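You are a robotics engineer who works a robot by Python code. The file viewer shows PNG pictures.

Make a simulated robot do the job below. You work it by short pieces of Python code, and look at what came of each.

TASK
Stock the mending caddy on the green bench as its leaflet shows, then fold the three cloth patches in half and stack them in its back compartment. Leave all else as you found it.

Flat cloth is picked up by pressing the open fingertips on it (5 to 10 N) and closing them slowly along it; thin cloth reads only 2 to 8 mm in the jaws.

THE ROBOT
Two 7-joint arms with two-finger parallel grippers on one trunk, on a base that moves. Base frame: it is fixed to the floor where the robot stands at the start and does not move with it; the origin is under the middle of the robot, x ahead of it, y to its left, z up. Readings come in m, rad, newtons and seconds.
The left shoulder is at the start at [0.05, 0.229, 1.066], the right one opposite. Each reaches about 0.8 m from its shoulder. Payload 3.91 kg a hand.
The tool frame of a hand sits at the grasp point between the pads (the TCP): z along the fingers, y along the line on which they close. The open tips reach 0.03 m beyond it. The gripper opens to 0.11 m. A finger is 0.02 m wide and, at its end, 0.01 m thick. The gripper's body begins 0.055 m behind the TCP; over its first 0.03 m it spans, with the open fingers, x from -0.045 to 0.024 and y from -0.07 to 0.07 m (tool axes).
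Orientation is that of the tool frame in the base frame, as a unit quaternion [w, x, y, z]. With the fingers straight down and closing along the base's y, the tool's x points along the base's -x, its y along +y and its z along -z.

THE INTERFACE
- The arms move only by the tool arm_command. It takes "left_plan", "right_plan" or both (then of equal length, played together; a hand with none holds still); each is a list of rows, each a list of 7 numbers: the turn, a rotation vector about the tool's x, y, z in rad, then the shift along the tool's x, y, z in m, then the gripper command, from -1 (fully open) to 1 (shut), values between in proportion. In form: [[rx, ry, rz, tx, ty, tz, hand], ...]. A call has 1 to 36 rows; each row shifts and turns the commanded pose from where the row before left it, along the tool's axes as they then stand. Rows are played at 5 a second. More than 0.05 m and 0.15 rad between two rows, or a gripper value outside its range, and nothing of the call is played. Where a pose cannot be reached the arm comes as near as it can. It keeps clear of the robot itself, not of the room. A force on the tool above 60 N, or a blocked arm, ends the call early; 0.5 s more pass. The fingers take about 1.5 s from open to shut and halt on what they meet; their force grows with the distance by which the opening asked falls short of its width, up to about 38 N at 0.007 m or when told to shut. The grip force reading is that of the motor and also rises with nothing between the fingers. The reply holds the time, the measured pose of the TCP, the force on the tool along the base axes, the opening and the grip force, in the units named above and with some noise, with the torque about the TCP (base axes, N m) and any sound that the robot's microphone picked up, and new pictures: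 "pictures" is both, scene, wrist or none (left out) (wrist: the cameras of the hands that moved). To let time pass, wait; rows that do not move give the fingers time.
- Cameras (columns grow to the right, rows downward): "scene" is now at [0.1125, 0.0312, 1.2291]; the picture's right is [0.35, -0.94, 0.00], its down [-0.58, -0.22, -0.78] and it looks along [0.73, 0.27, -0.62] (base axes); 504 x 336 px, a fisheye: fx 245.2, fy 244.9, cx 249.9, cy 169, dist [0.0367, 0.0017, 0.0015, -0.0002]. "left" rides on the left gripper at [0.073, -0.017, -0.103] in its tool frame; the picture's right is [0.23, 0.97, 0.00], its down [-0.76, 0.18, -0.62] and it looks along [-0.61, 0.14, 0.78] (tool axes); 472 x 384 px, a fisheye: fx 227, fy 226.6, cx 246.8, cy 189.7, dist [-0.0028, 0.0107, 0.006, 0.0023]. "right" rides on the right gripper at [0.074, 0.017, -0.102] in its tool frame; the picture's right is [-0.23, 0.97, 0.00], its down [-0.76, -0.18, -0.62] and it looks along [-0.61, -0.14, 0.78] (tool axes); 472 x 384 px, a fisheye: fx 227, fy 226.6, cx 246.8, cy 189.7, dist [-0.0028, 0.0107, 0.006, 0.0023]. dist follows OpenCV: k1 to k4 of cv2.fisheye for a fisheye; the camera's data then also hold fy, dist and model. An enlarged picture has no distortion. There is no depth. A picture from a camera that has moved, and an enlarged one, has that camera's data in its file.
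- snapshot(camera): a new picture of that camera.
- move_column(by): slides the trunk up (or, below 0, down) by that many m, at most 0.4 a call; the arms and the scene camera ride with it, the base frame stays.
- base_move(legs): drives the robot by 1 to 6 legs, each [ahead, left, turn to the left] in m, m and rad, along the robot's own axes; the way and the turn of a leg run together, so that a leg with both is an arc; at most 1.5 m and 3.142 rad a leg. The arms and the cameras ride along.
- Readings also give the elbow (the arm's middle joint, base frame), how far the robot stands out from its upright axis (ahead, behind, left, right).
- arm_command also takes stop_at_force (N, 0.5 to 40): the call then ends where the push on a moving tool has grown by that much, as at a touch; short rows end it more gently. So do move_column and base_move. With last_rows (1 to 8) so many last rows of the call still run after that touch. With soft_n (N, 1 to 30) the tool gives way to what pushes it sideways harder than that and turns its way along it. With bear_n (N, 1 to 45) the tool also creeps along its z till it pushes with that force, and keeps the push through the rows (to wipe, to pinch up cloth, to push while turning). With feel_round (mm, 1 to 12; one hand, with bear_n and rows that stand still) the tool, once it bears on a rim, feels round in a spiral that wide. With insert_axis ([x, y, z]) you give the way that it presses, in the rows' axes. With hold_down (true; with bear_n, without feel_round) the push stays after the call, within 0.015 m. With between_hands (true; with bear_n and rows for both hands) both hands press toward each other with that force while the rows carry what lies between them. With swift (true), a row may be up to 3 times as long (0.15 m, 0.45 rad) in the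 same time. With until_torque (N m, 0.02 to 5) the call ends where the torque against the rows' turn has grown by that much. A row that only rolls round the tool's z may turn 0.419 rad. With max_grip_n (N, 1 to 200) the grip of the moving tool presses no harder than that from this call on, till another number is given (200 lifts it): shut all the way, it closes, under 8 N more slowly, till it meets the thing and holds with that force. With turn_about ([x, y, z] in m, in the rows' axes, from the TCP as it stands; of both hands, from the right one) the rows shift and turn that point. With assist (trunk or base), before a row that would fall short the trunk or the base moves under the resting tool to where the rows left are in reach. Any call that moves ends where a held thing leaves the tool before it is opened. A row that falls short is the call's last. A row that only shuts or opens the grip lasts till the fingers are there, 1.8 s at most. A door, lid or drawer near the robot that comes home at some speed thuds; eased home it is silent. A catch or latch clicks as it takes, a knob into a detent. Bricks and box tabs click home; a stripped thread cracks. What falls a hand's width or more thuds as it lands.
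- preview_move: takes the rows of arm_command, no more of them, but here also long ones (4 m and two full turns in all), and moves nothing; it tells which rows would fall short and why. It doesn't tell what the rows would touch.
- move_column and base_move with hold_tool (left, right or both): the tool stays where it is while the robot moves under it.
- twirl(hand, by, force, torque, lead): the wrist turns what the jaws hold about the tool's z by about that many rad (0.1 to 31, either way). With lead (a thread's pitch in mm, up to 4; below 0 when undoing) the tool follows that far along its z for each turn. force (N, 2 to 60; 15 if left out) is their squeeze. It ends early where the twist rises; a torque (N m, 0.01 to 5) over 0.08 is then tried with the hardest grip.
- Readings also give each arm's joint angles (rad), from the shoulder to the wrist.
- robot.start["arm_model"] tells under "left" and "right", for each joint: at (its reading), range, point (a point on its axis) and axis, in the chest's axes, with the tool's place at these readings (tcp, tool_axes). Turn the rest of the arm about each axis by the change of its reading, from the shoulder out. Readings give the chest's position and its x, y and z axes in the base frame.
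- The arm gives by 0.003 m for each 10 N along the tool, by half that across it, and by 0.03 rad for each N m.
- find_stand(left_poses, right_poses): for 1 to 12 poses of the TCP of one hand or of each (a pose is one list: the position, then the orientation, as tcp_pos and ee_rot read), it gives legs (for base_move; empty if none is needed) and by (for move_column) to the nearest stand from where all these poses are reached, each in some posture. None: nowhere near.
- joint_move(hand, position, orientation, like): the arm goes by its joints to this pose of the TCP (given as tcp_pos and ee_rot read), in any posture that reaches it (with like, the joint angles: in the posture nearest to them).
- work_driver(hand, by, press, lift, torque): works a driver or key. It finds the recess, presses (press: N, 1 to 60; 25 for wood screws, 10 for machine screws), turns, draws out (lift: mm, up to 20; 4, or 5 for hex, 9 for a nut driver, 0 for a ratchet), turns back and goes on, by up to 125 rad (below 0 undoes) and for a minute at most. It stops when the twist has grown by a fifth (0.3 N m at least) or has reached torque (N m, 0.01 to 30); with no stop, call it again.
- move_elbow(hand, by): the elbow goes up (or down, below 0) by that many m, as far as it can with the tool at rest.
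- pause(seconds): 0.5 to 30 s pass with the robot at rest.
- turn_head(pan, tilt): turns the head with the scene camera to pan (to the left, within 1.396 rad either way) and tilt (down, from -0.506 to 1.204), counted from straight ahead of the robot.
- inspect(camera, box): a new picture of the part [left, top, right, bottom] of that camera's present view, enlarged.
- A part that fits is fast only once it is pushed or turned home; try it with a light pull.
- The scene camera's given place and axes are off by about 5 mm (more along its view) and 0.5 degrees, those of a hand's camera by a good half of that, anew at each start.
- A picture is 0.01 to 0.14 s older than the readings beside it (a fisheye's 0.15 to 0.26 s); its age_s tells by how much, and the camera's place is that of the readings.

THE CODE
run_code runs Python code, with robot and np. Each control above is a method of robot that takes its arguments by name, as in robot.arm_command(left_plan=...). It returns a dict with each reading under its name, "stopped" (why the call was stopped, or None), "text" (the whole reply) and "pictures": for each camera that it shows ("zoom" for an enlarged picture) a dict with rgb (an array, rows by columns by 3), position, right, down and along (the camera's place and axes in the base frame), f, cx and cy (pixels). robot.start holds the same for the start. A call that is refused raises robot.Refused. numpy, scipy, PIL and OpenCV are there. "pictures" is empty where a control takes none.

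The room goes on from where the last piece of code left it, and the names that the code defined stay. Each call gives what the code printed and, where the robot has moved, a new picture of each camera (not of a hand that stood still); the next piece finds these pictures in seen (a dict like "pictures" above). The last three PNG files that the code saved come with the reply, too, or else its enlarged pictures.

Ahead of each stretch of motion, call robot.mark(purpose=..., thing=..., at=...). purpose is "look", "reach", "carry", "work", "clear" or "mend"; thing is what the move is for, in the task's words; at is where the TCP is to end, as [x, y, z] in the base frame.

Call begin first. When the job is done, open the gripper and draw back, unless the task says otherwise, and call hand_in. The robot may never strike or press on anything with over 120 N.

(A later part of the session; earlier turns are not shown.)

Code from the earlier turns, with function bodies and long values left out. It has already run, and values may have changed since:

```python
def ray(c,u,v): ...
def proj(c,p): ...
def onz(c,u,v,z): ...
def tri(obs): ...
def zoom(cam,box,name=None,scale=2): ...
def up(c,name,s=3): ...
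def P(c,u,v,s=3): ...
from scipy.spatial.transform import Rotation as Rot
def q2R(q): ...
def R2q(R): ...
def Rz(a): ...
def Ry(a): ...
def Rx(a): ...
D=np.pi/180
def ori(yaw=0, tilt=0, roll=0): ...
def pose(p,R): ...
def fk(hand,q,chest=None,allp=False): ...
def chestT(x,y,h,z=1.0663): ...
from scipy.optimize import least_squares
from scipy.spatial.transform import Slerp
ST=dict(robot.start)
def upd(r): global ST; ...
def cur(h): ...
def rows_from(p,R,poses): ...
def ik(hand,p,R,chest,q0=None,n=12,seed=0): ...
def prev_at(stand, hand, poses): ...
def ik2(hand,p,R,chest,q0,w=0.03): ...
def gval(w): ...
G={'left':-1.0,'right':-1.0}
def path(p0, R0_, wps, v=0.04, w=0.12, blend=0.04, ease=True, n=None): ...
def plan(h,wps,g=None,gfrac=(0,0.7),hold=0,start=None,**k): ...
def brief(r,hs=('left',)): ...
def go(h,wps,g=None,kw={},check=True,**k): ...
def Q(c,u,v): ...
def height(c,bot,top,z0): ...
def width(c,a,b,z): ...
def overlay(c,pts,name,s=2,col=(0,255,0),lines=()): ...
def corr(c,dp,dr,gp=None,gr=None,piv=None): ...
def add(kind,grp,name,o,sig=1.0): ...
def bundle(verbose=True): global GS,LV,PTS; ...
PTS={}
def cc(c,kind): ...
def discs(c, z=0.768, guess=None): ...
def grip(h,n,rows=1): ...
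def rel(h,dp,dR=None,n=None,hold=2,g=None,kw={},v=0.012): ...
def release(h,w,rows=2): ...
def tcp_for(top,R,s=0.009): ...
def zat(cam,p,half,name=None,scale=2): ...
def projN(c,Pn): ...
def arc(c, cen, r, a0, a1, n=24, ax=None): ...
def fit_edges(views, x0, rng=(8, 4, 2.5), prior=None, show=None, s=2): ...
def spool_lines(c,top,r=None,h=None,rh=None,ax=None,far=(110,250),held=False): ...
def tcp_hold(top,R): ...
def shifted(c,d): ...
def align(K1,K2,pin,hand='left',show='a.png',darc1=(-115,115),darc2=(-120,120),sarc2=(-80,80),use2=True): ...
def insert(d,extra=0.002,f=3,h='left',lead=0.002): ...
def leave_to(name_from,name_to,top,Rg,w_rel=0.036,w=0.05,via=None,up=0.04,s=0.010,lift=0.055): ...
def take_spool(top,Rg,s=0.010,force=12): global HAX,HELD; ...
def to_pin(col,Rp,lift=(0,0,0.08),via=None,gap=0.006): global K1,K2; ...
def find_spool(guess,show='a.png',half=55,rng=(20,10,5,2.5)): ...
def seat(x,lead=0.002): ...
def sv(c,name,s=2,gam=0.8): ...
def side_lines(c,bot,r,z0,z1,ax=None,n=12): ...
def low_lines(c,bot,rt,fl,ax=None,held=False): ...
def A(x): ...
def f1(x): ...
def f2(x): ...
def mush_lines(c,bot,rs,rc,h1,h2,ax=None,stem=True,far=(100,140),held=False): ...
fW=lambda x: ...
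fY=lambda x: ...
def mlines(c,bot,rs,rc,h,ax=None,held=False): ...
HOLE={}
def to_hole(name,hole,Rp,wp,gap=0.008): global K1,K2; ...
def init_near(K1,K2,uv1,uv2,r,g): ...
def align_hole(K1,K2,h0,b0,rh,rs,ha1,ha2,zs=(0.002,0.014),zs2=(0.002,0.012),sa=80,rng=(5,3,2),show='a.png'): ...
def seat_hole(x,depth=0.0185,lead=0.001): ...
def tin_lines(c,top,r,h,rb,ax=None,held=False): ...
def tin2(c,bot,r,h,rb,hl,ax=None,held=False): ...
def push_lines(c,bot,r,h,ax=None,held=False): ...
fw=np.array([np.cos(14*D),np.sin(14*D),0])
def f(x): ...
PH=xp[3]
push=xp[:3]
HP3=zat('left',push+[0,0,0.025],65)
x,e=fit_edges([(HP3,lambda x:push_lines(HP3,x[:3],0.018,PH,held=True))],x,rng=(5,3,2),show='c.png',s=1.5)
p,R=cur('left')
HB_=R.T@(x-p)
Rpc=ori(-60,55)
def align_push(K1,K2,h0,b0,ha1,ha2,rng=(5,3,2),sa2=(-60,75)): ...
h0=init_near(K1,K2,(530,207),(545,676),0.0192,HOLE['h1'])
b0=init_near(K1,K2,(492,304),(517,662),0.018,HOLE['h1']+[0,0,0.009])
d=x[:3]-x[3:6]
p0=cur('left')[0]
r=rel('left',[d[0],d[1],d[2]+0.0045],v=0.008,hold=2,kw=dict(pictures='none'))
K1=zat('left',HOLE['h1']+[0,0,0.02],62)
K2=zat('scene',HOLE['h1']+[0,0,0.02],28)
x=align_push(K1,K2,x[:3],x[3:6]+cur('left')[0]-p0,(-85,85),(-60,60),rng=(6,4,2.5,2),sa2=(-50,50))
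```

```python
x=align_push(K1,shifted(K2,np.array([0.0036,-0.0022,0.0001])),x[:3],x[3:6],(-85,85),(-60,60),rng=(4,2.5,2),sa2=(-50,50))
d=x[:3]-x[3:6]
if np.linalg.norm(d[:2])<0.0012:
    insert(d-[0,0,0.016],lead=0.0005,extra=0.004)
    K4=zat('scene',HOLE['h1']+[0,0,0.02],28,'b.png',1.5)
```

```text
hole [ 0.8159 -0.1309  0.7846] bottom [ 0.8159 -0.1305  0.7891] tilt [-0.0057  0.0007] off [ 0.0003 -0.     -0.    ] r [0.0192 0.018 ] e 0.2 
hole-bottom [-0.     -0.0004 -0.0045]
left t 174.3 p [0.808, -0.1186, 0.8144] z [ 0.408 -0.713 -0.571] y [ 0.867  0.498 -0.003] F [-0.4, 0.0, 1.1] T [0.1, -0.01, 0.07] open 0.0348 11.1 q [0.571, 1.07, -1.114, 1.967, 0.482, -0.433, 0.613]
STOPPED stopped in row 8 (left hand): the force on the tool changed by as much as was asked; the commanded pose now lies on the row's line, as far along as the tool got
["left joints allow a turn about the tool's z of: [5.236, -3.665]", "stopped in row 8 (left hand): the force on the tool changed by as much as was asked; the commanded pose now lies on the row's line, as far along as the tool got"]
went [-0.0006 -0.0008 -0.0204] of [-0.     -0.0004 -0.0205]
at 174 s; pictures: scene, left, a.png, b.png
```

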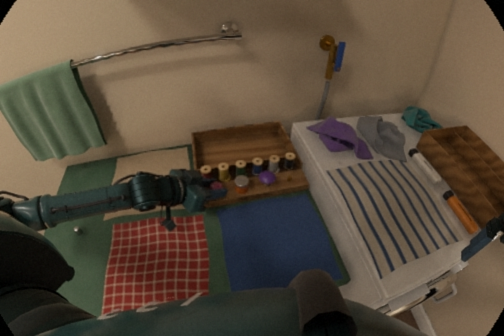

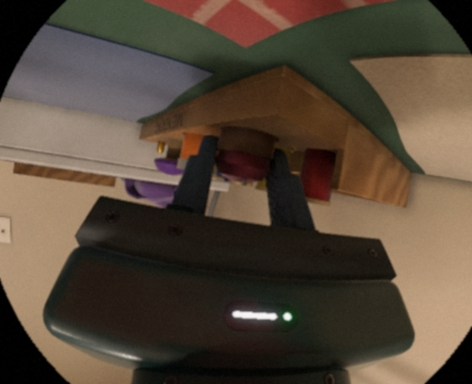

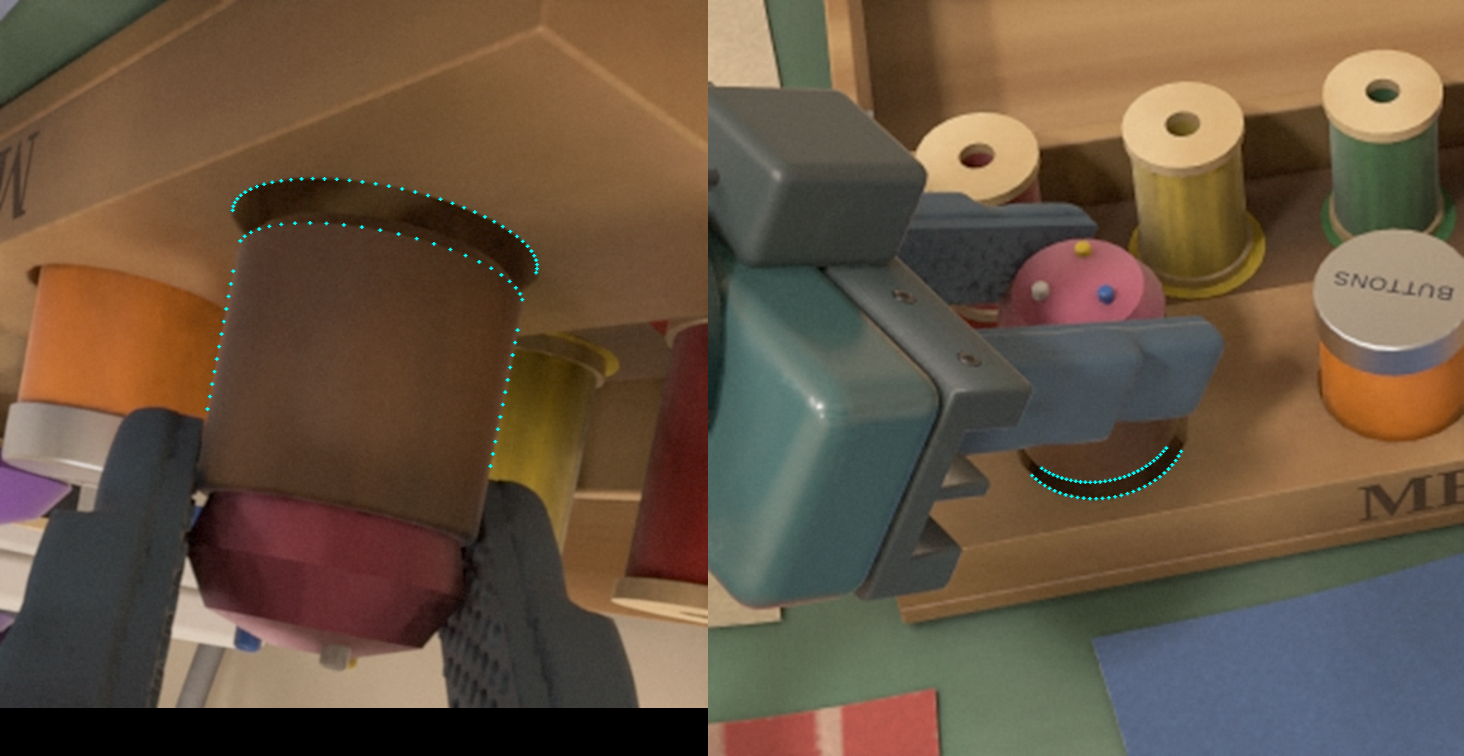

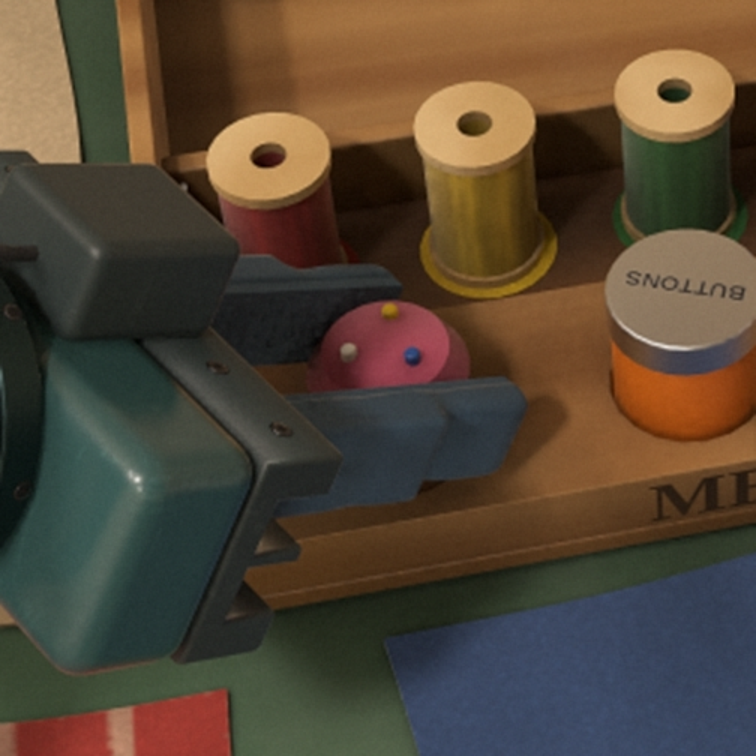

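```python
thim=np.array([0.7705,0.2695,0.7567])
Rg=ori(-35,20)
r=leave_to('pincushion','thimble',thim+[0,0,0.017],Rg,w_rel=0.043,w=0.04,via=tcp_for(thim+[0,0,0.017],Rg)+[0.0,-0.06,0.08],up=0.035,s=0.008,lift=0.06)
HH=zat('left',thim+[0,0,0.01],40,'a.png')
PG=zat('scene',np.array([0.8147,-0.333,0.79]),20,'b.png',1.5)
D14=cc(zoom('scene',[190,150,315,215],'c.png'),'scene')
```

```text
left t 174.9 p [0.808, -0.1186, 0.8144] z [ 0.408 -0.713 -0.571] y [ 0.867  0.498 -0.003] F [-0.2, -0.1, 0.8] T [0.11, 0.01, 0.05] open 0.0428 0.0 q [0.571, 1.07, -1.114, 1.967, 0.482, -0.433, 0.613]
["left joints allow a turn about the tool's z of: [5.236, -3.665]"]
left t 178.2 p [0.7648, 0.2742, 0.8278] z [ 0.281 -0.196 -0.939] y [0.572 0.82  0.   ] F [0.1, -0.2, 0.5] T [0.02, 0.03, 0.01] open 0.0397 0.1 q [0.6, 1.965, -1.395, 1.96, 1.777, -0.421, -0.284]
["left joints allow a turn about the tool's z of: [2.793, -4.189]"]
at 178 s; pictures: scene, left, a.png, b.png, c.png
```

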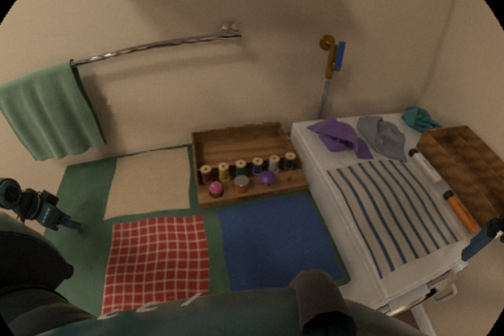

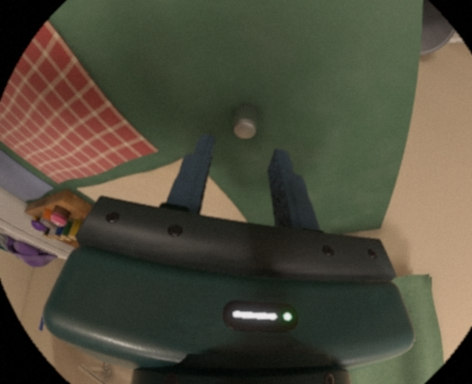

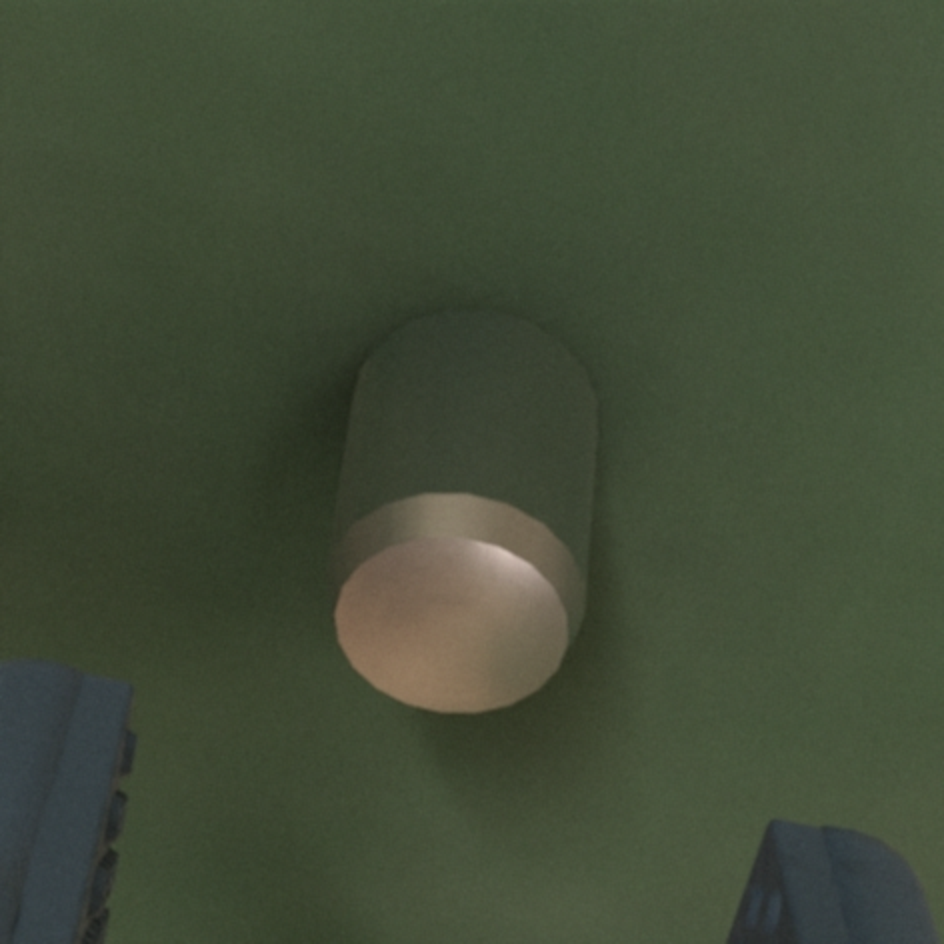

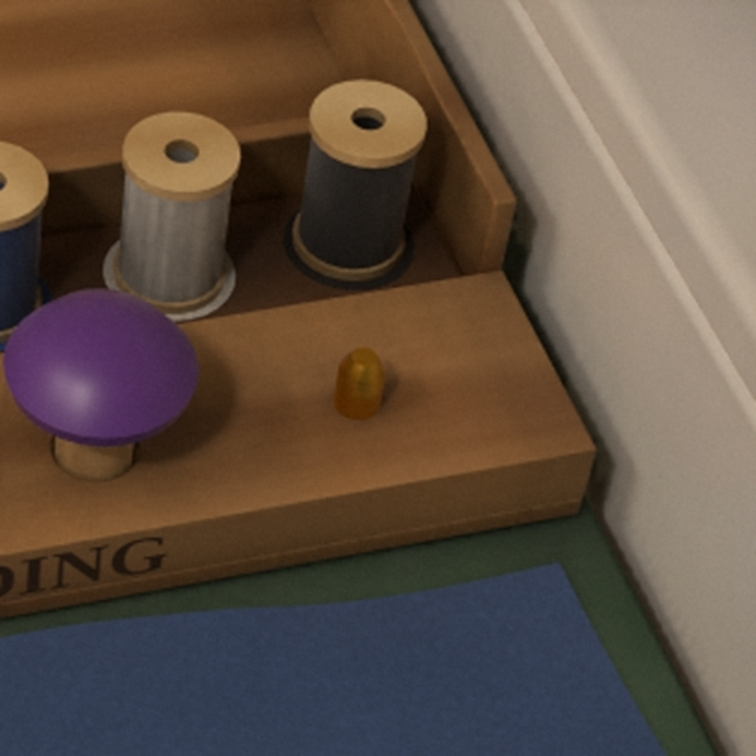

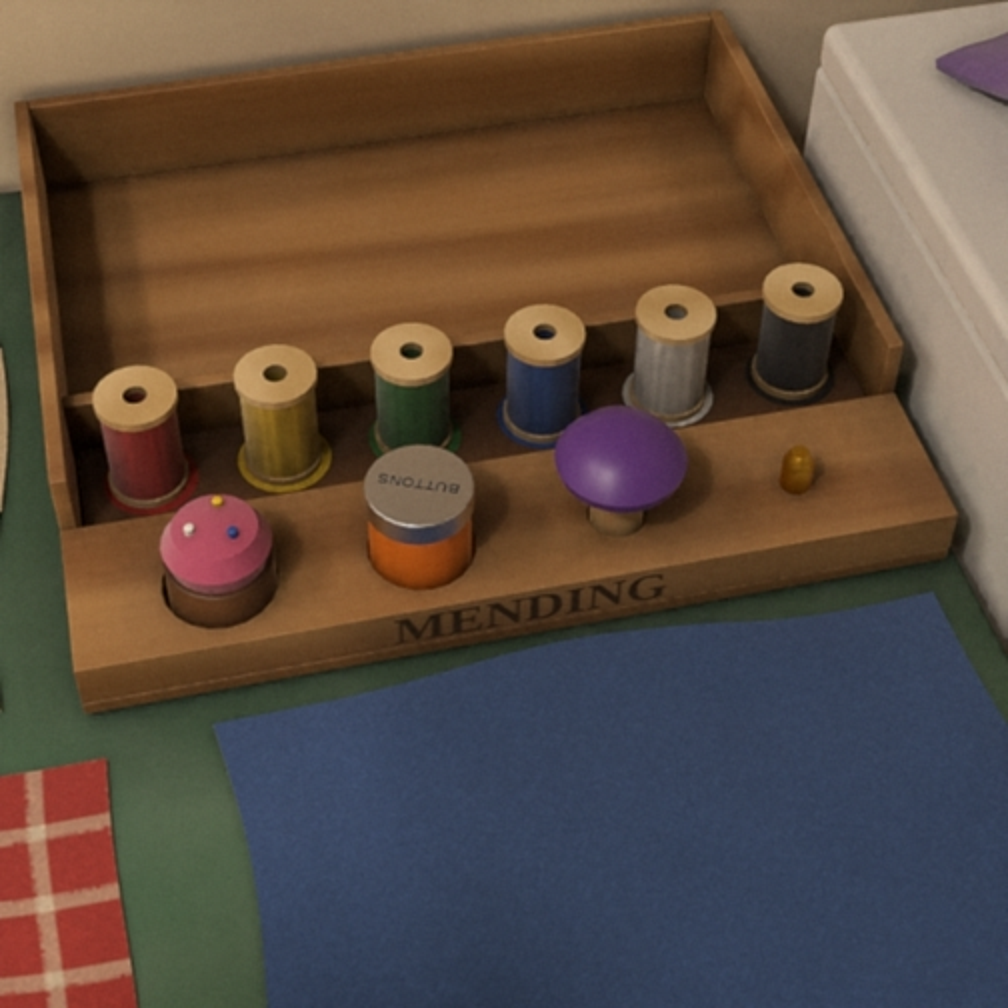

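```python
def th_lines(c,bot,rb,h,rt,h2,r2,ax=None,held=False):
    a=np.array([0,0,1.]) if ax is None else ax
    return [arc(c,bot+a*h,rt,-180,175,40,a),arc(c,bot+a*h2,r2,-55,55,20,a),arc(c,bot,rb,-80,80,30,a)]
def f(x): return np.r_[proj(HH,arc(HH,np.r_[x[:2],0.7567],0.0093,0,1,2)[0])-Q(HH,478,311)[1:],proj(HH,np.r_[x[:2],0.7567+x[2]])-Q(HH,451,625)[1:]]
u0=least_squares(f,[0.77,0.27,0.022],x_scale=0.001).x; print(u0)
xt,e=fit_edges([(HH,lambda x:th_lines(HH,np.r_[x[:2],0.7567],*x[2:]))],[*u0[:2],0.0093,u0[2],0.0078,u0[2]-0.003,0.0087],rng=(5,3,2),show='a.png',s=1.5); print(xt,e)
TH=xt[2:]; thim=np.r_[xt[:2],0.7567]
def f(x): return proj(PG,arc(PG,np.r_[x[:2],0.7832],0.0057,0,1,2)[0])-P(PG,357,418,1.5)[1:]
PEG=np.r_[least_squares(f,[0.81,-0.33],x_scale=0.001).x,0.7832]; print(PEG,height(PG,((357+.5)/1.5*2,402/1.5*2),(364/1.5*2,355/1.5*2),0.7832), width(PG,(336/1.5*2,398/1.5*2),(382/1.5*2,400/1.5*2),0.785))
tg=tcp_for(thim+[0,0,0.017],Rg,0.008)
r=go('left',[(tg,Rg)],v=0.009,hold=1,kw=dict(pictures='none',stop_at_force=4))
HH2=zat('left',thim+[0,0,0.01],45)
x,e=fit_edges([(HH2,lambda x:th_lines(HH2,x,*TH))],thim,rng=(12,6,4,2),show='b.png',s=1.5); p,R=cur('left'); print(x,e,R.T@(x+[0,0,0.0155]-p))
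```

```text
[0.771  0.2684 0.0213]
[0.7709 0.2688 0.009  0.022  0.008  0.019  0.0091] 0.1129378397907562
[ 0.814  -0.3305  0.7832] (array([ 0.8137, -0.3297,  0.7832]), array([ 0.814 , -0.3293,  0.7995])) 0.010812451587818161
left t 180.2 p [0.7644, 0.2733, 0.7932] z [ 0.282 -0.194 -0.94 ] y [0.573 0.819 0.002] F [-0.3, -0.1, 0.7] T [0.02, -0.01, 0.01] open 0.0397 0.0 q [0.555, 1.881, -1.426, 1.908, 1.698, -0.347, -0.227]
["left joints allow a turn about the tool's z of: [2.793, -4.189]"]
[0.7706 0.269  0.7558] 0.018354333135926514 [ 0.0004 -0.      0.0231]
at 180 s; pictures: scene, left, a.png, b.png
```

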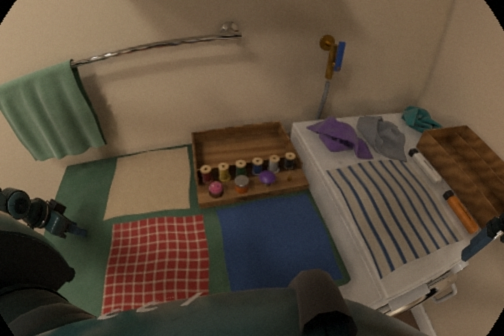

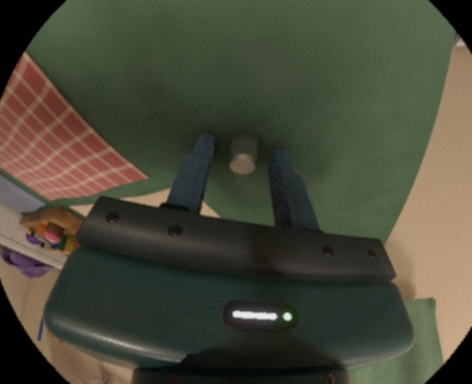

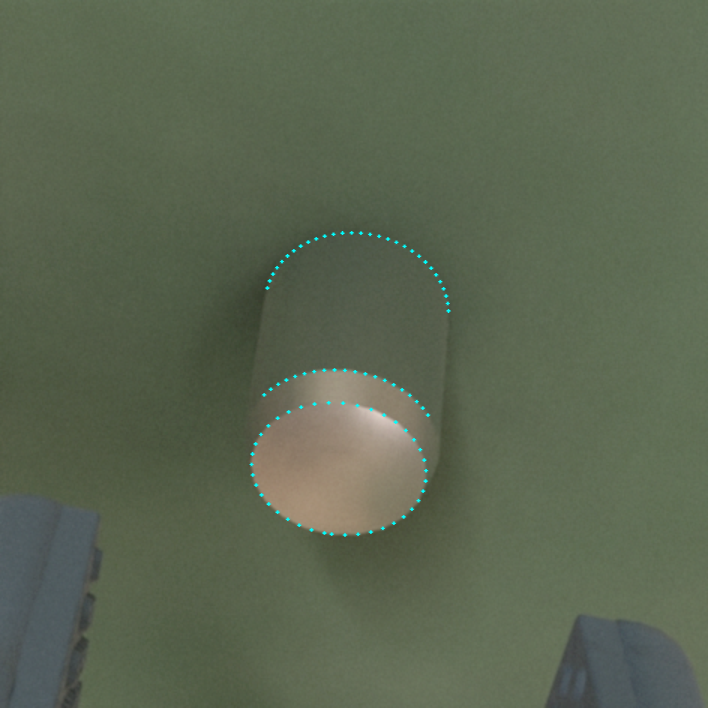

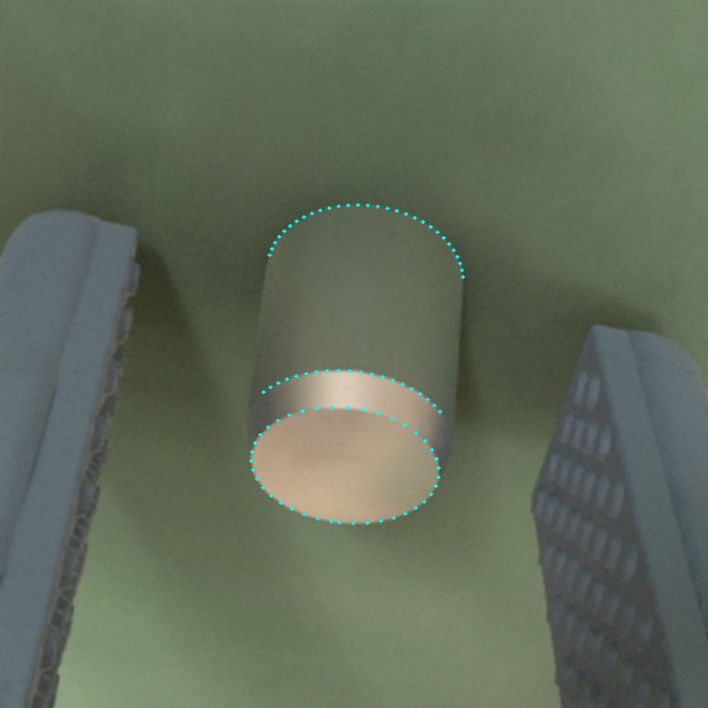

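```python
r=grip('left',10); assert 0.015<r['left_opening']<0.02
HH3=zat('left',thim+[0,0,0.01],45)
x,e=fit_edges([(HH3,lambda x:th_lines(HH3,x,*TH))],x,rng=(5,3,2),show='c.png',s=1.5)
p,R=cur('left'); HB_=R.T@(x-p); HAX=R.T@np.array([0,0,1.]); print(HB_,e)
Rpt=ori(-60,20); peg=PEG+[0.0003,-0.0015,0.0005]
tp=peg+[0,0,0.0163+0.007]-Rpt@HB_
robot.mark(purpose='carry',thing='thimble',at=[float(a) for a in tp-[0,0,0.0233]])
r=go('left',[(p+[0,-0.005,0.095],R),(tp+[-0.02,0.07,0.05],Rpt),(tp+[-0.002,0.004,0.025],Rpt),(tp,Rpt)],v=0.038,blend=0.03,hold=3,kw=dict(pictures='none'))
K1=zat('left',peg+[0,0,0.02],48,'a.png'); K2=zat('scene',peg+[0,0,0.02],20,'b.png')
```

```text
left t 182.1 p [0.7643, 0.2734, 0.7931] z [ 0.282 -0.194 -0.94 ] y [0.573 0.819 0.002] F [0.0, -0.5, 0.3] T [0.06, 0.01, 0.02] open 0.0173 10.3 q [0.555, 1.881, -1.428, 1.908, 1.698, -0.347, -0.227]
["left joints allow a turn about the tool's z of: [2.793, -4.189]"]
[ 0.0053 -0.0003  0.0366] 0.22780628124757224
left t 186.9 p [0.8087, -0.3263, 0.8435] z [ 0.173 -0.298 -0.939] y [0.867 0.499 0.002] F [0.2, -0.2, 0.2] T [0.03, 0.04, 0.0] open 0.0173 10.5 q [1.03, 0.199, -1.096, 1.302, 0.848, -1.393, 0.318]
["left joints allow a turn about the tool's z of: [3.491, -3.316]"]
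at 187 s; pictures: scene, left, c.png, a.png, b.png
```

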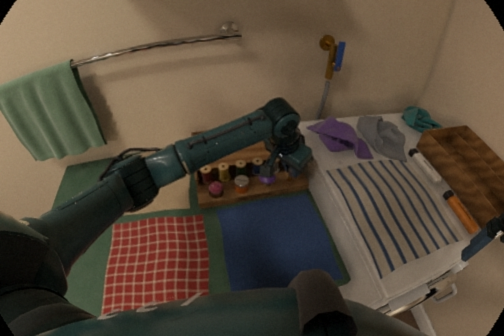

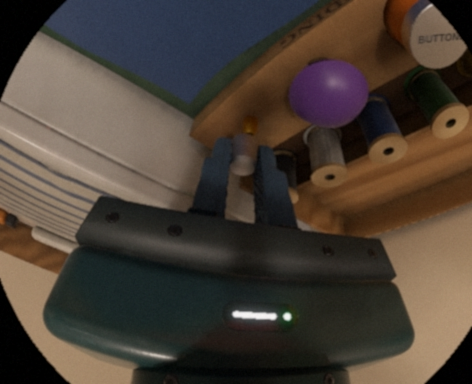

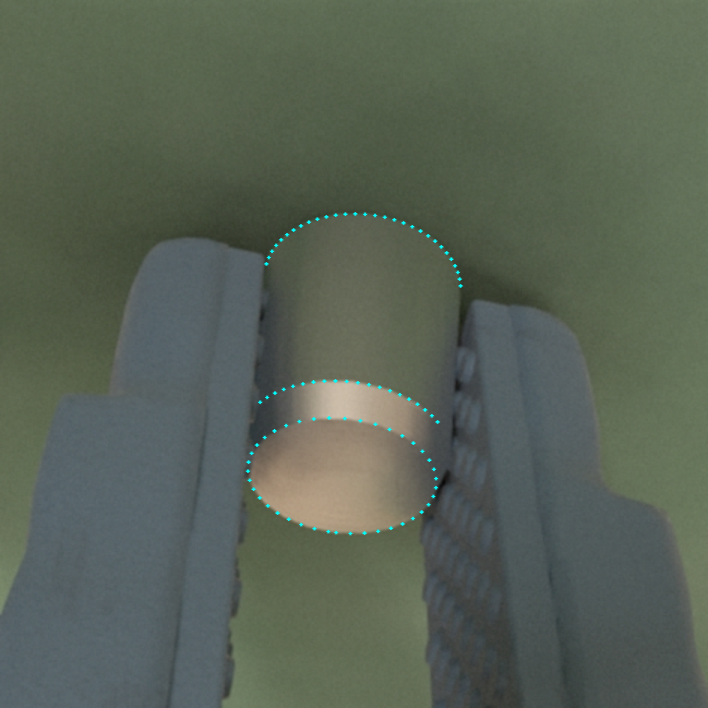

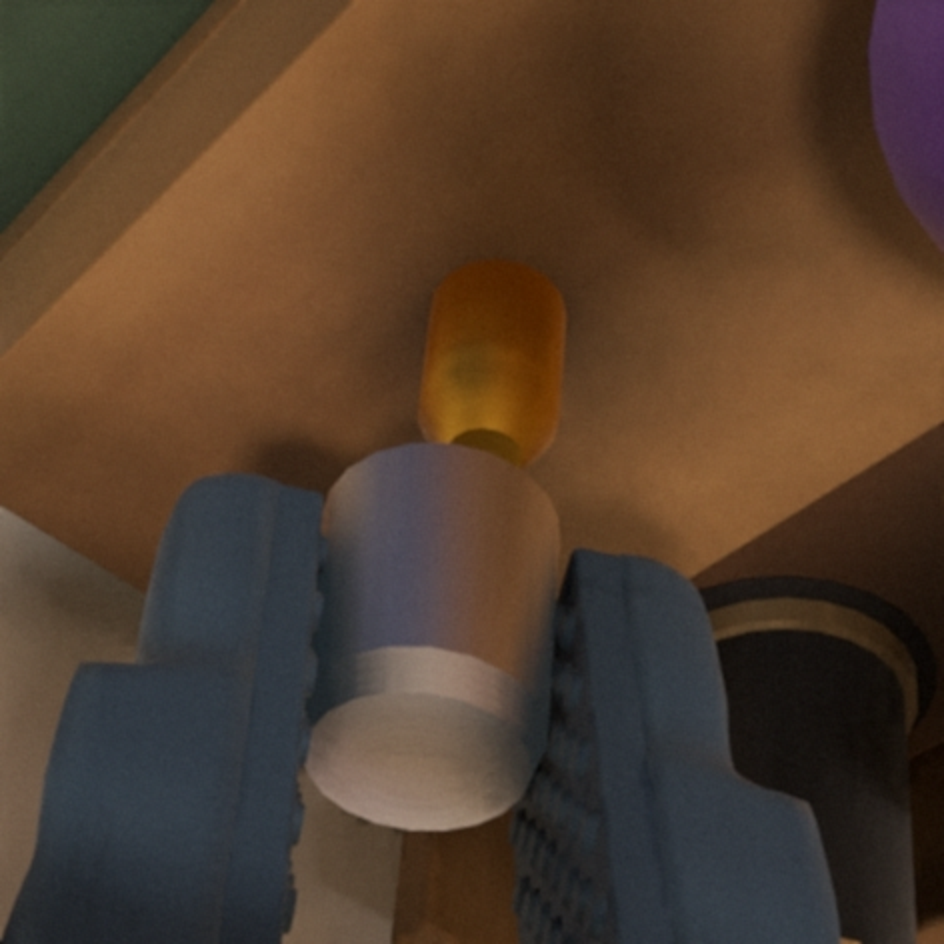

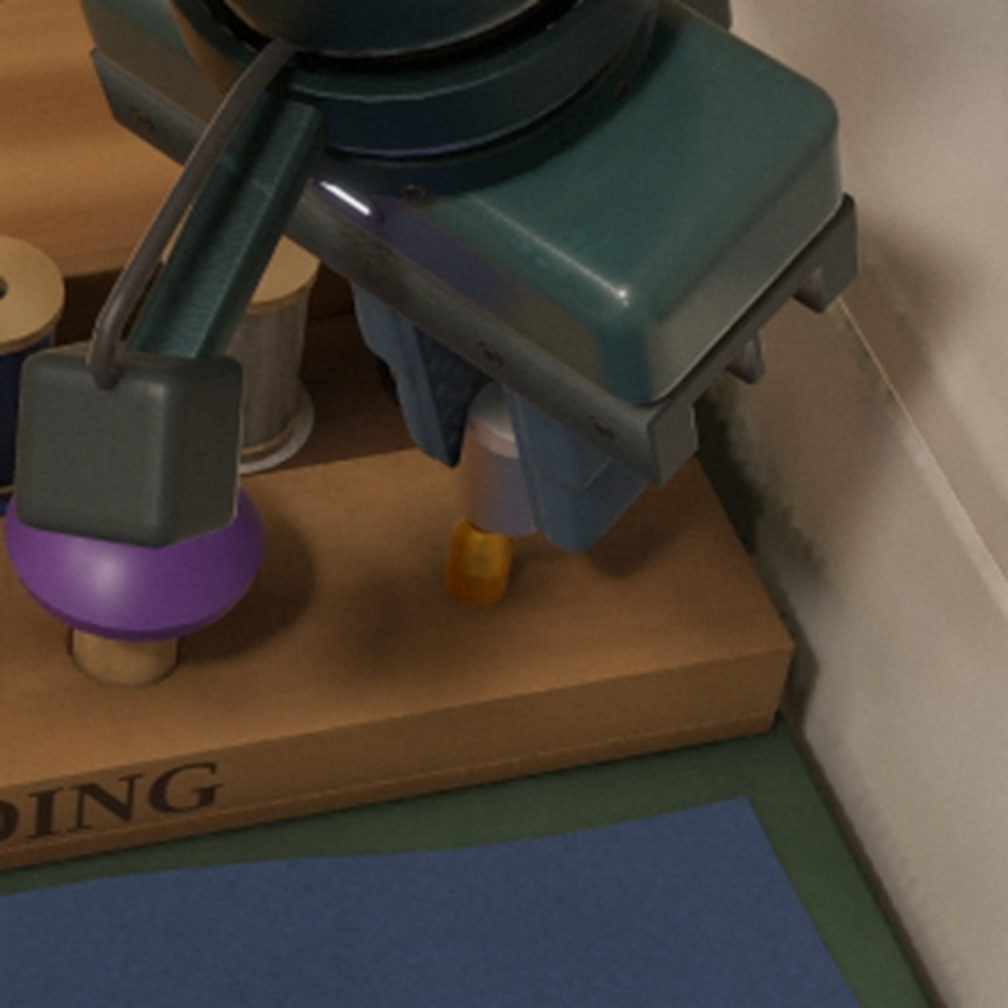

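```python
p,R=cur('left'); b0=p+R@HB_; ax=R@HAX
h0=init_near(K1,K2,(503,260),(474,606),0.0055,PEG)
def align_thim(K1,K2,h0,b0,off,rng=(7,4,3,2)):
    def A(x): return np.array([x[6],x[7],1.])/np.linalg.norm([x[6],x[7],1.])
    def f1(x): return th_lines(K1,x[3:6],*TH,A(x))+[arc(K1,x[:3],x[11],-80,80,24)]+side_lines(K1,x[:3],x[11],0.001,0.008,n=10)
    def f2(x): return [arc(K2,x[3:6]+x[8:11],TH[0],-75,15,20,A(x)),side_lines(K2,x[3:6]+x[8:11],TH[0],0.002,0.017,A(x))[1],arc(K2,x[:3]+x[8:11],x[11],-80,80,24)]+side_lines(K2,x[:3]+x[8:11],x[11],0.001,0.008,n=8)
    x,e=fit_edges([(K1,f1),(K2,f2)],np.r_[h0,b0,ax[:2],off,0.0055],rng=rng,prior=lambda x:np.r_[(x[6:8]-ax[:2])/0.02,x[8:11]/0.002,(x[11]-0.0055)/0.0003],show='a.png',s=1.5)
    print('peg',x[:3],'bottom',x[3:6],'tilt',x[6:8],'off',x[8:11],'r',x[11:],'e',round(e,2),'\npeg-bottom',x[:3]-x[3:6],b0); return x
x=align_thim(K1,K2,h0,b0,[0,0.001,-0.0005])
```

```text
[ 0.8141 -0.3304  0.7835] [ 0.1 -1.   1.2 -2.2]
peg [ 0.814  -0.3305  0.7836] bottom [ 0.8123 -0.3327  0.8071] tilt [0.004  0.0037] off [-0.0001  0.0012 -0.0006] r [0.0054] e 0.23 
peg-bottom [ 0.0017  0.0022 -0.0236] [ 0.8123 -0.333   0.8073]
at 187 s; pictures: a.png
```

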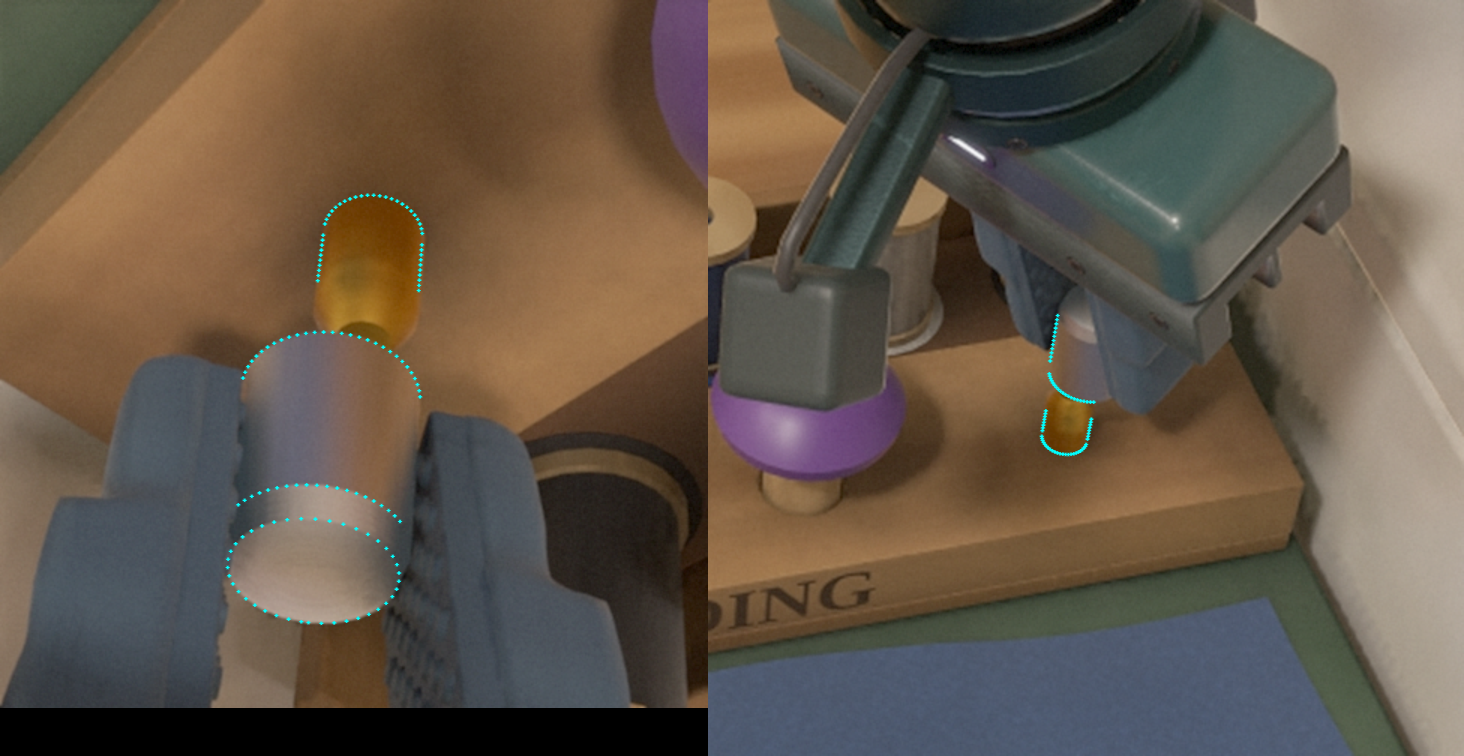

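```python
r=insert(x[:3]-x[3:6],extra=0.003)
K1=zat('left',peg+[0,0,0.01],48,'a.png',1.5); K2=zat('scene',peg+[0,0,0.01],20,'b.png',1.5)
```

```text
left t 189.2 p [0.811, -0.3235, 0.8203] z [ 0.175 -0.299 -0.938] y [0.867 0.499 0.003] F [0.0, -0.2, 1.0] T [0.05, 0.01, 0.01] open 0.0173 10.6 q [1.009, 0.204, -1.127, 1.267, 0.845, -1.332, 0.307]
STOPPED stopped in row 8 (left hand): the force on the tool changed by as much as was asked; the commanded pose now lies on the row's line, as far along as the tool got
["left joints allow a turn about the tool's z of: [3.491, -3.316]", "stopped in row 8 (left hand): the force on the tool changed by as much as was asked; the commanded pose now lies on the row's line, as far along as the tool got"]
went [ 0.0023  0.0028 -0.0232] of [ 0.0017  0.0022 -0.0236]
at 189 s; pictures: scene, left, a.png, b.png
```

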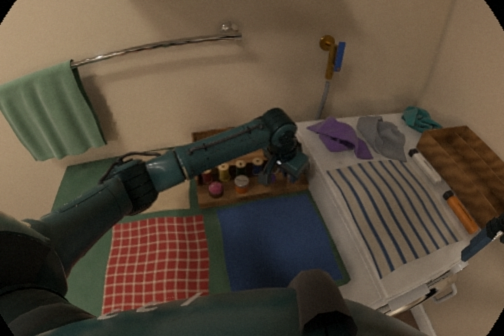

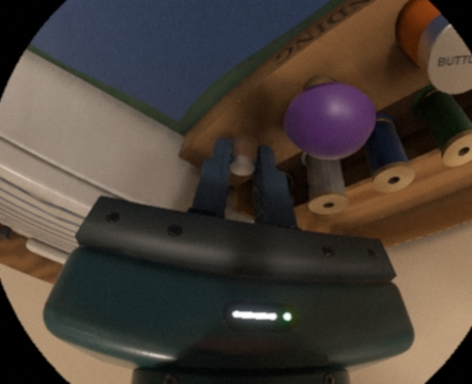

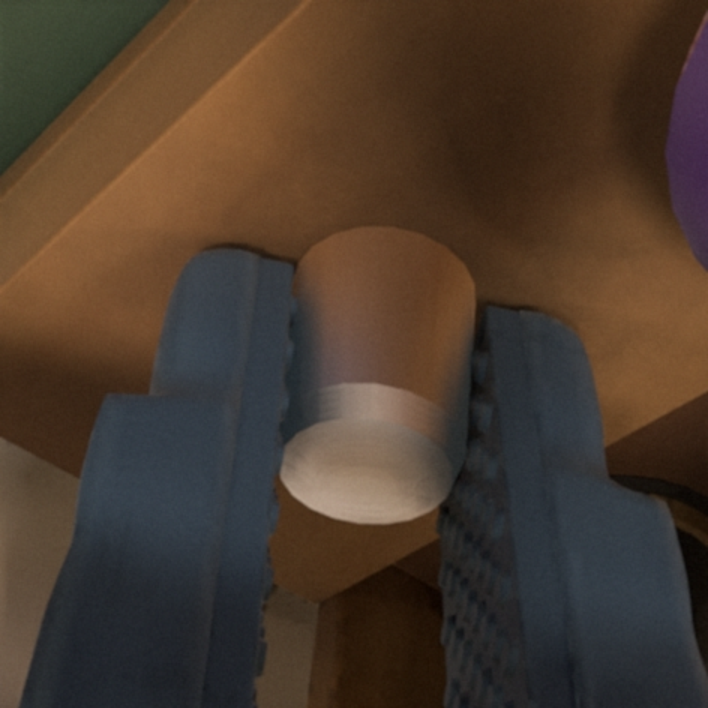

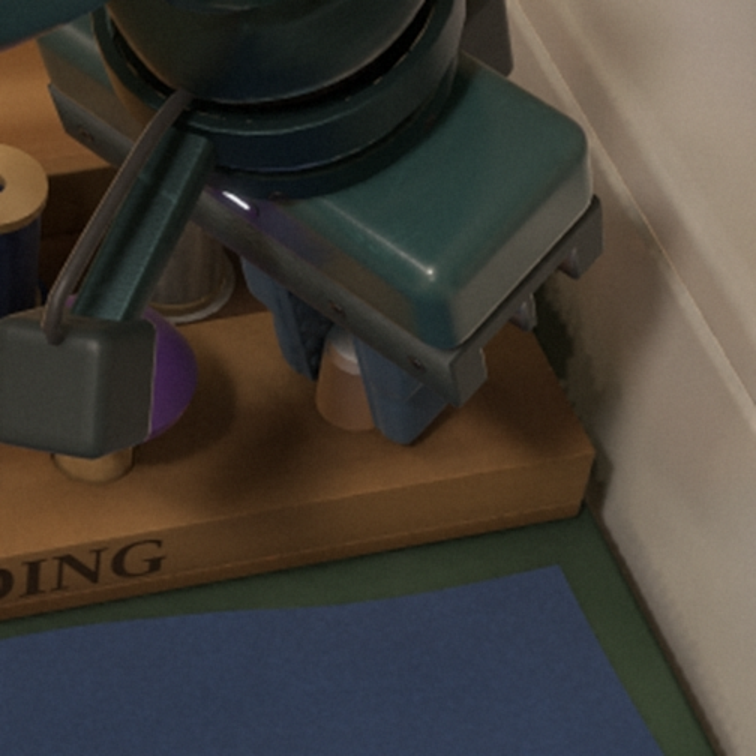

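```python
for n in ['uFL','uBL','uBR','rFL','rFR','rBL','rBR','bFL','bFR','bBL','bBR','BL','BR','dL','dR']: print(n,PTS[n])
def lean(a,yaw=0): return Rz(yaw*D)@Ry(-a*D)@ori(-90,0)
def tipT(tip,R): return np.array(tip,float)-R[:,2]*0.03
def prev2(stand,PL,PR_):
    T=chestT(*stand); Tn=np.eye(4); Tn[:3,:3]=np.array(ST['chest axes']).T; Tn[:3,3]=ST['chest position']
    M=Tn@np.linalg.inv(T); pl={}
    for h,poses in (('left',PL),('right',PR_)):
        pl[h+'_plan']=rows_from(*cur(h),[((M@np.r_[p,1])[:3],M[:3,:3]@R,0) for p,R in poses])
    return robot.preview_move(**pl)['text']
def seq(x0,yc,place=True):
    out=[]
    for sg in (1,-1):
        y=yc+sg*0.105; yp=-0.229+sg*0.105
        s=[((x0,y,0.89),0),((x0,y,0.758),0),((x0+0.01,y,0.94),5)]
        if place: s+=[((0.86,yp,0.95),30),((1.0,yp,0.94),48),((1.04,yp,0.866),48),((0.94,yp,0.783),22),((0.92,yp,0.88),22)]
        out.append([(tipT(t,lean(a)),lean(a)) for t,a in s])
    return out
for stand in [(0.31,-0.08,-8*D,1.136),(0.31,-0.08,-6*D,1.10)]:
    print(stand); print('blue',prev2(stand,*seq(0.648,-0.247))); print('red',prev2(stand,*seq(0.652,0.047)))
for stand in [(0.32,0.02,3*D,1.10),(0.33,0.0,2*D,1.08)]:
    print(stand,'beige',prev2(stand,*seq(0.928,0.06,False)))
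```

```text
uFL [ 0.5243 -0.1176  0.7579]
uBL [ 0.7758 -0.1195  0.7579]
uBR [ 0.7758 -0.3703  0.7578]
rFL [0.5305 0.18   0.7578]
rFR [ 0.5196 -0.0697  0.7579]
rBL [0.7814 0.1653 0.7579]
rBR [ 0.7703 -0.0843  0.7578]
bFL [0.7992 0.1975 0.7579]
bFR [ 0.7966 -0.052   0.7579]
bBL [1.0511 0.1923 0.7578]
bBR [ 1.0487 -0.0572  0.7579]
BL [ 1.0583 -0.0802  0.8068]
BR [ 1.0578 -0.3781  0.8068]
dL [ 0.8877 -0.0871  0.8013]
dR [ 0.8884 -0.3694  0.8014]
(0.31, -0.08, -0.13962634015954636, 1.136)
blue every row is in reach
red every row is in reach
(0.31, -0.08, -0.10471975511965978, 1.1)
blue every row is in reach
red every row is in reach
(0.32, 0.02, 0.05235987755982989, 1.1) beige every row is in reach
(0.33, 0.0, 0.03490658503988659, 1.08) beige every row is in reach
at 189 s; pictures: scene
```

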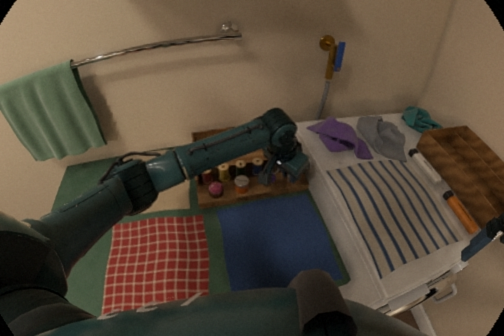

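```python
def path2(starts,wps,v=0.04,w=0.12,blend=0.04,ease=True,n=None):
    hs=list(starts); K=len(wps[hs[0]])
    Ps={h:np.array([starts[h][0]]+[np.array(a[0],float) for a in wps[h]]) for h in hs}; Rs={h:[starts[h][1]]+[a[1] for a in wps[h]] for h in hs}
    vs=np.broadcast_to(v,K)
    L=[max(max(np.linalg.norm(Ps[h][i+1]-Ps[h][i])/vs[i],np.linalg.norm(Rot.from_matrix(Rs[h][i].T@Rs[h][i+1]).as_rotvec())/w,1e-4) for h in hs) for i in range(K)]
    S=np.r_[0,np.cumsum(L)]
    if n is None: n=max(2,int(np.ceil(S[-1]+(1.6 if ease else 0))))
    wt=np.ones(n)
    if ease and n>=5: wt[[0,-1]]=0.4; wt[[1,-2]]=0.8
    elif ease and n>=3: wt[[0,-1]]=0.6
    ss=np.cumsum(wt)/wt.sum()*S[-1]; out={}
    for h in hs:
        sl=Slerp(S,Rot.from_matrix(np.array(Rs[h]))); Pa=Ps[h]
        lin=lambda s: np.array([np.interp(s,S,Pa[:,k]) for k in range(3)])
        def pos(s):
            for i in range(1,len(S)-1):
                b=min(blend/max(vs[i-1],vs[i]),0.45*L[i-1],0.45*L[i])
                if abs(s-S[i])<b:
                    t=(s-S[i]+b)/(2*b); return (1-t)**2*lin(S[i]-b)+2*t*(1-t)*Pa[i]+t*t*lin(S[i]+b)
            return lin(s)
        out[h]=[(pos(s),sl(min(s,S[-1])).as_matrix()) for s in ss]
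    return out
HS=('left','right')
def go2(wl,wr,g=None,gfrac=(0,0.7),hold=0,kw={},dry=False,**k):
    st={h:cur(h) for h in HS}; ps=path2(st,dict(left=wl,right=wr),**k); pl={}
    for h in HS:
        n=len(ps[h]); g0=G[h]; g1=g0 if g is None else g
        gs=[g0+(g1-g0)*np.clip(((i+1)/n-gfrac[0])/max(gfrac[1]-gfrac[0],1e-6),0,1) for i in range(n)]
        pl[h+'_plan']=rows_from(*st[h],[(a,b,c) for (a,b),c in zip(ps[h],gs)])+[[0,0,0,0,0,0,g1]]*hold
    pv=robot.preview_move(**pl)
    if 'every row is in reach' not in pv['text'] or dry:
        print('PREVIEW',len(pl['left_plan']),pv['text'])
        if dry: return
        raise RuntimeError('out of reach')
    r=upd(robot.arm_command(**pl,**{'pictures':'none',**kw}))
    for h in HS: G[h]=pl[h+'_plan'][-1][6]
    brief(r,HS); return r
def Tnow():
    T=np.eye(4); A_=np.array(ST['chest axes']).T; h=np.arctan2(A_[1,0],A_[0,0]); return chestT(*ST['chest position'][:2],h,ST['chest position'][2]),h
def leg_to(x,y,h):
    T,h0=Tnow(); d=T[:2,:2].T@(np.array([x,y])-T[:2,3]); th=h-h0
    if abs(th)<1e-3: return [float(d[0]),float(d[1]),float(th)]
    s_,c_=np.sin(th)/th,(1-np.cos(th))/th
    a=np.linalg.solve([[s_,-c_],[c_,s_]],d); return [float(a[0]),float(a[1]),float(th)]
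C1=(0.31,-0.08,-8*D,ST['chest position'][2]); M=Tnow()[0]@np.linalg.inv(chestT(*C1))
pre=lambda p,R:((M@np.r_[p,1])[:3],M[:3,:3]@R)
hl=pre([0.65,-0.142,0.90],lean(0)); hr=pre([0.65,-0.348,0.90],lean(0)); print(hl[0],hr[0],leg_to(*C1[:3]))
p,R=cur('left')
robot.mark(purpose='clear',thing='thimble',at=[float(a) for a in p+[0,0,0.07]])
release('left',0.027)
robot.mark(purpose='reach',thing='blue cloth patch',at=[0.65,-0.142,0.90])
p,R=cur('left'); pr,Rr=cur('right')
r=go2([(p+[-0.004,0.004,0.08],R),hl],[(pr+(hr[0]-pr)*0.15,Slerp([0,1],Rot.from_matrix([Rr,hr[1]]))(0.2).as_matrix()),hr],g=gval(0.056),gfrac=(0.35,0.9),v=0.036,blend=0.03)
robot.mark(purpose='reach',thing='blue cloth patch',at=[0.65,-0.142,0.90])
r=upd(robot.base_move(legs=[leg_to(*C1[:3])])); brief(r,HS); print(r['chest position'],r['robot x, y, heading'],Tnow()[1]/D)
```

```text
[ 0.6005 -0.2518  0.9   ] [ 0.5392 -0.4485  0.9   ] [0.011721836470129091, 0.015452295111337892, 0.30223890438570733]
left t 189.8 p [0.8112, -0.3235, 0.8203] z [ 0.165 -0.298 -0.94 ] y [ 0.867  0.498 -0.006] F [0.1, -0.1, 0.3] T [0.03, 0.02, 0.01] open 0.0272 0.1 q [1.011, 0.202, -1.126, 1.26, 0.853, -1.333, 0.302]
["left joints allow a turn about the tool's z of: [3.491, -3.316]"]
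left t 192.7 p [0.5997, -0.2517, 0.8988] z [ 0.01   0.003 -1.   ] y [ 0.954 -0.301  0.009] F [-0.2, -0.7, 0.1] T [0.1, -0.02, 0.01] open 0.0559 0.0 q [1.248, 0.236, -1.422, 1.913, 1.286, -1.745, 0.195]
right t 192.7 p [0.5387, -0.4477, 0.8994] z [-0.    -0.003 -1.   ] y [ 0.954 -0.299  0.   ] F [0.1, -0.1, -0.2] T [0.01, 0.02, 0.0] open 0.0557 0.1 q [1.274, 1.002, -1.401, 2.143, -1.751, 1.592, -0.581]
["left joints allow a turn about the tool's z of: [3.142, -2.793]", "right joints allow a turn about the tool's z of: [3.665, -2.443]"]
left t 194.1 p [0.6488, -0.1411, 0.8986] z [ 0.008  0.003 -1.   ] y [ 1.    -0.     0.008] F [-0.2, -0.2, 0.5] T [0.03, -0.02, 0.0] open 0.0559 0.1 q [1.246, 0.236, -1.421, 1.913, 1.286, -1.745, 0.195]
right t 194.1 p [0.6497, -0.3467, 0.8994] z [ 0.    -0.003 -1.   ] y [ 1.     0.003 -0.   ] F [0.4, -0.1, -0.3] T [0.01, 0.04, 0.0] open 0.0557 0.1 q [1.274, 1.002, -1.401, 2.143, -1.751, 1.592, -0.585]
[0.3097, -0.08, 1.1384] [0.3117, -0.081, -0.143] -7.874058884832696
at 194 s; pictures: scene, right, left
```

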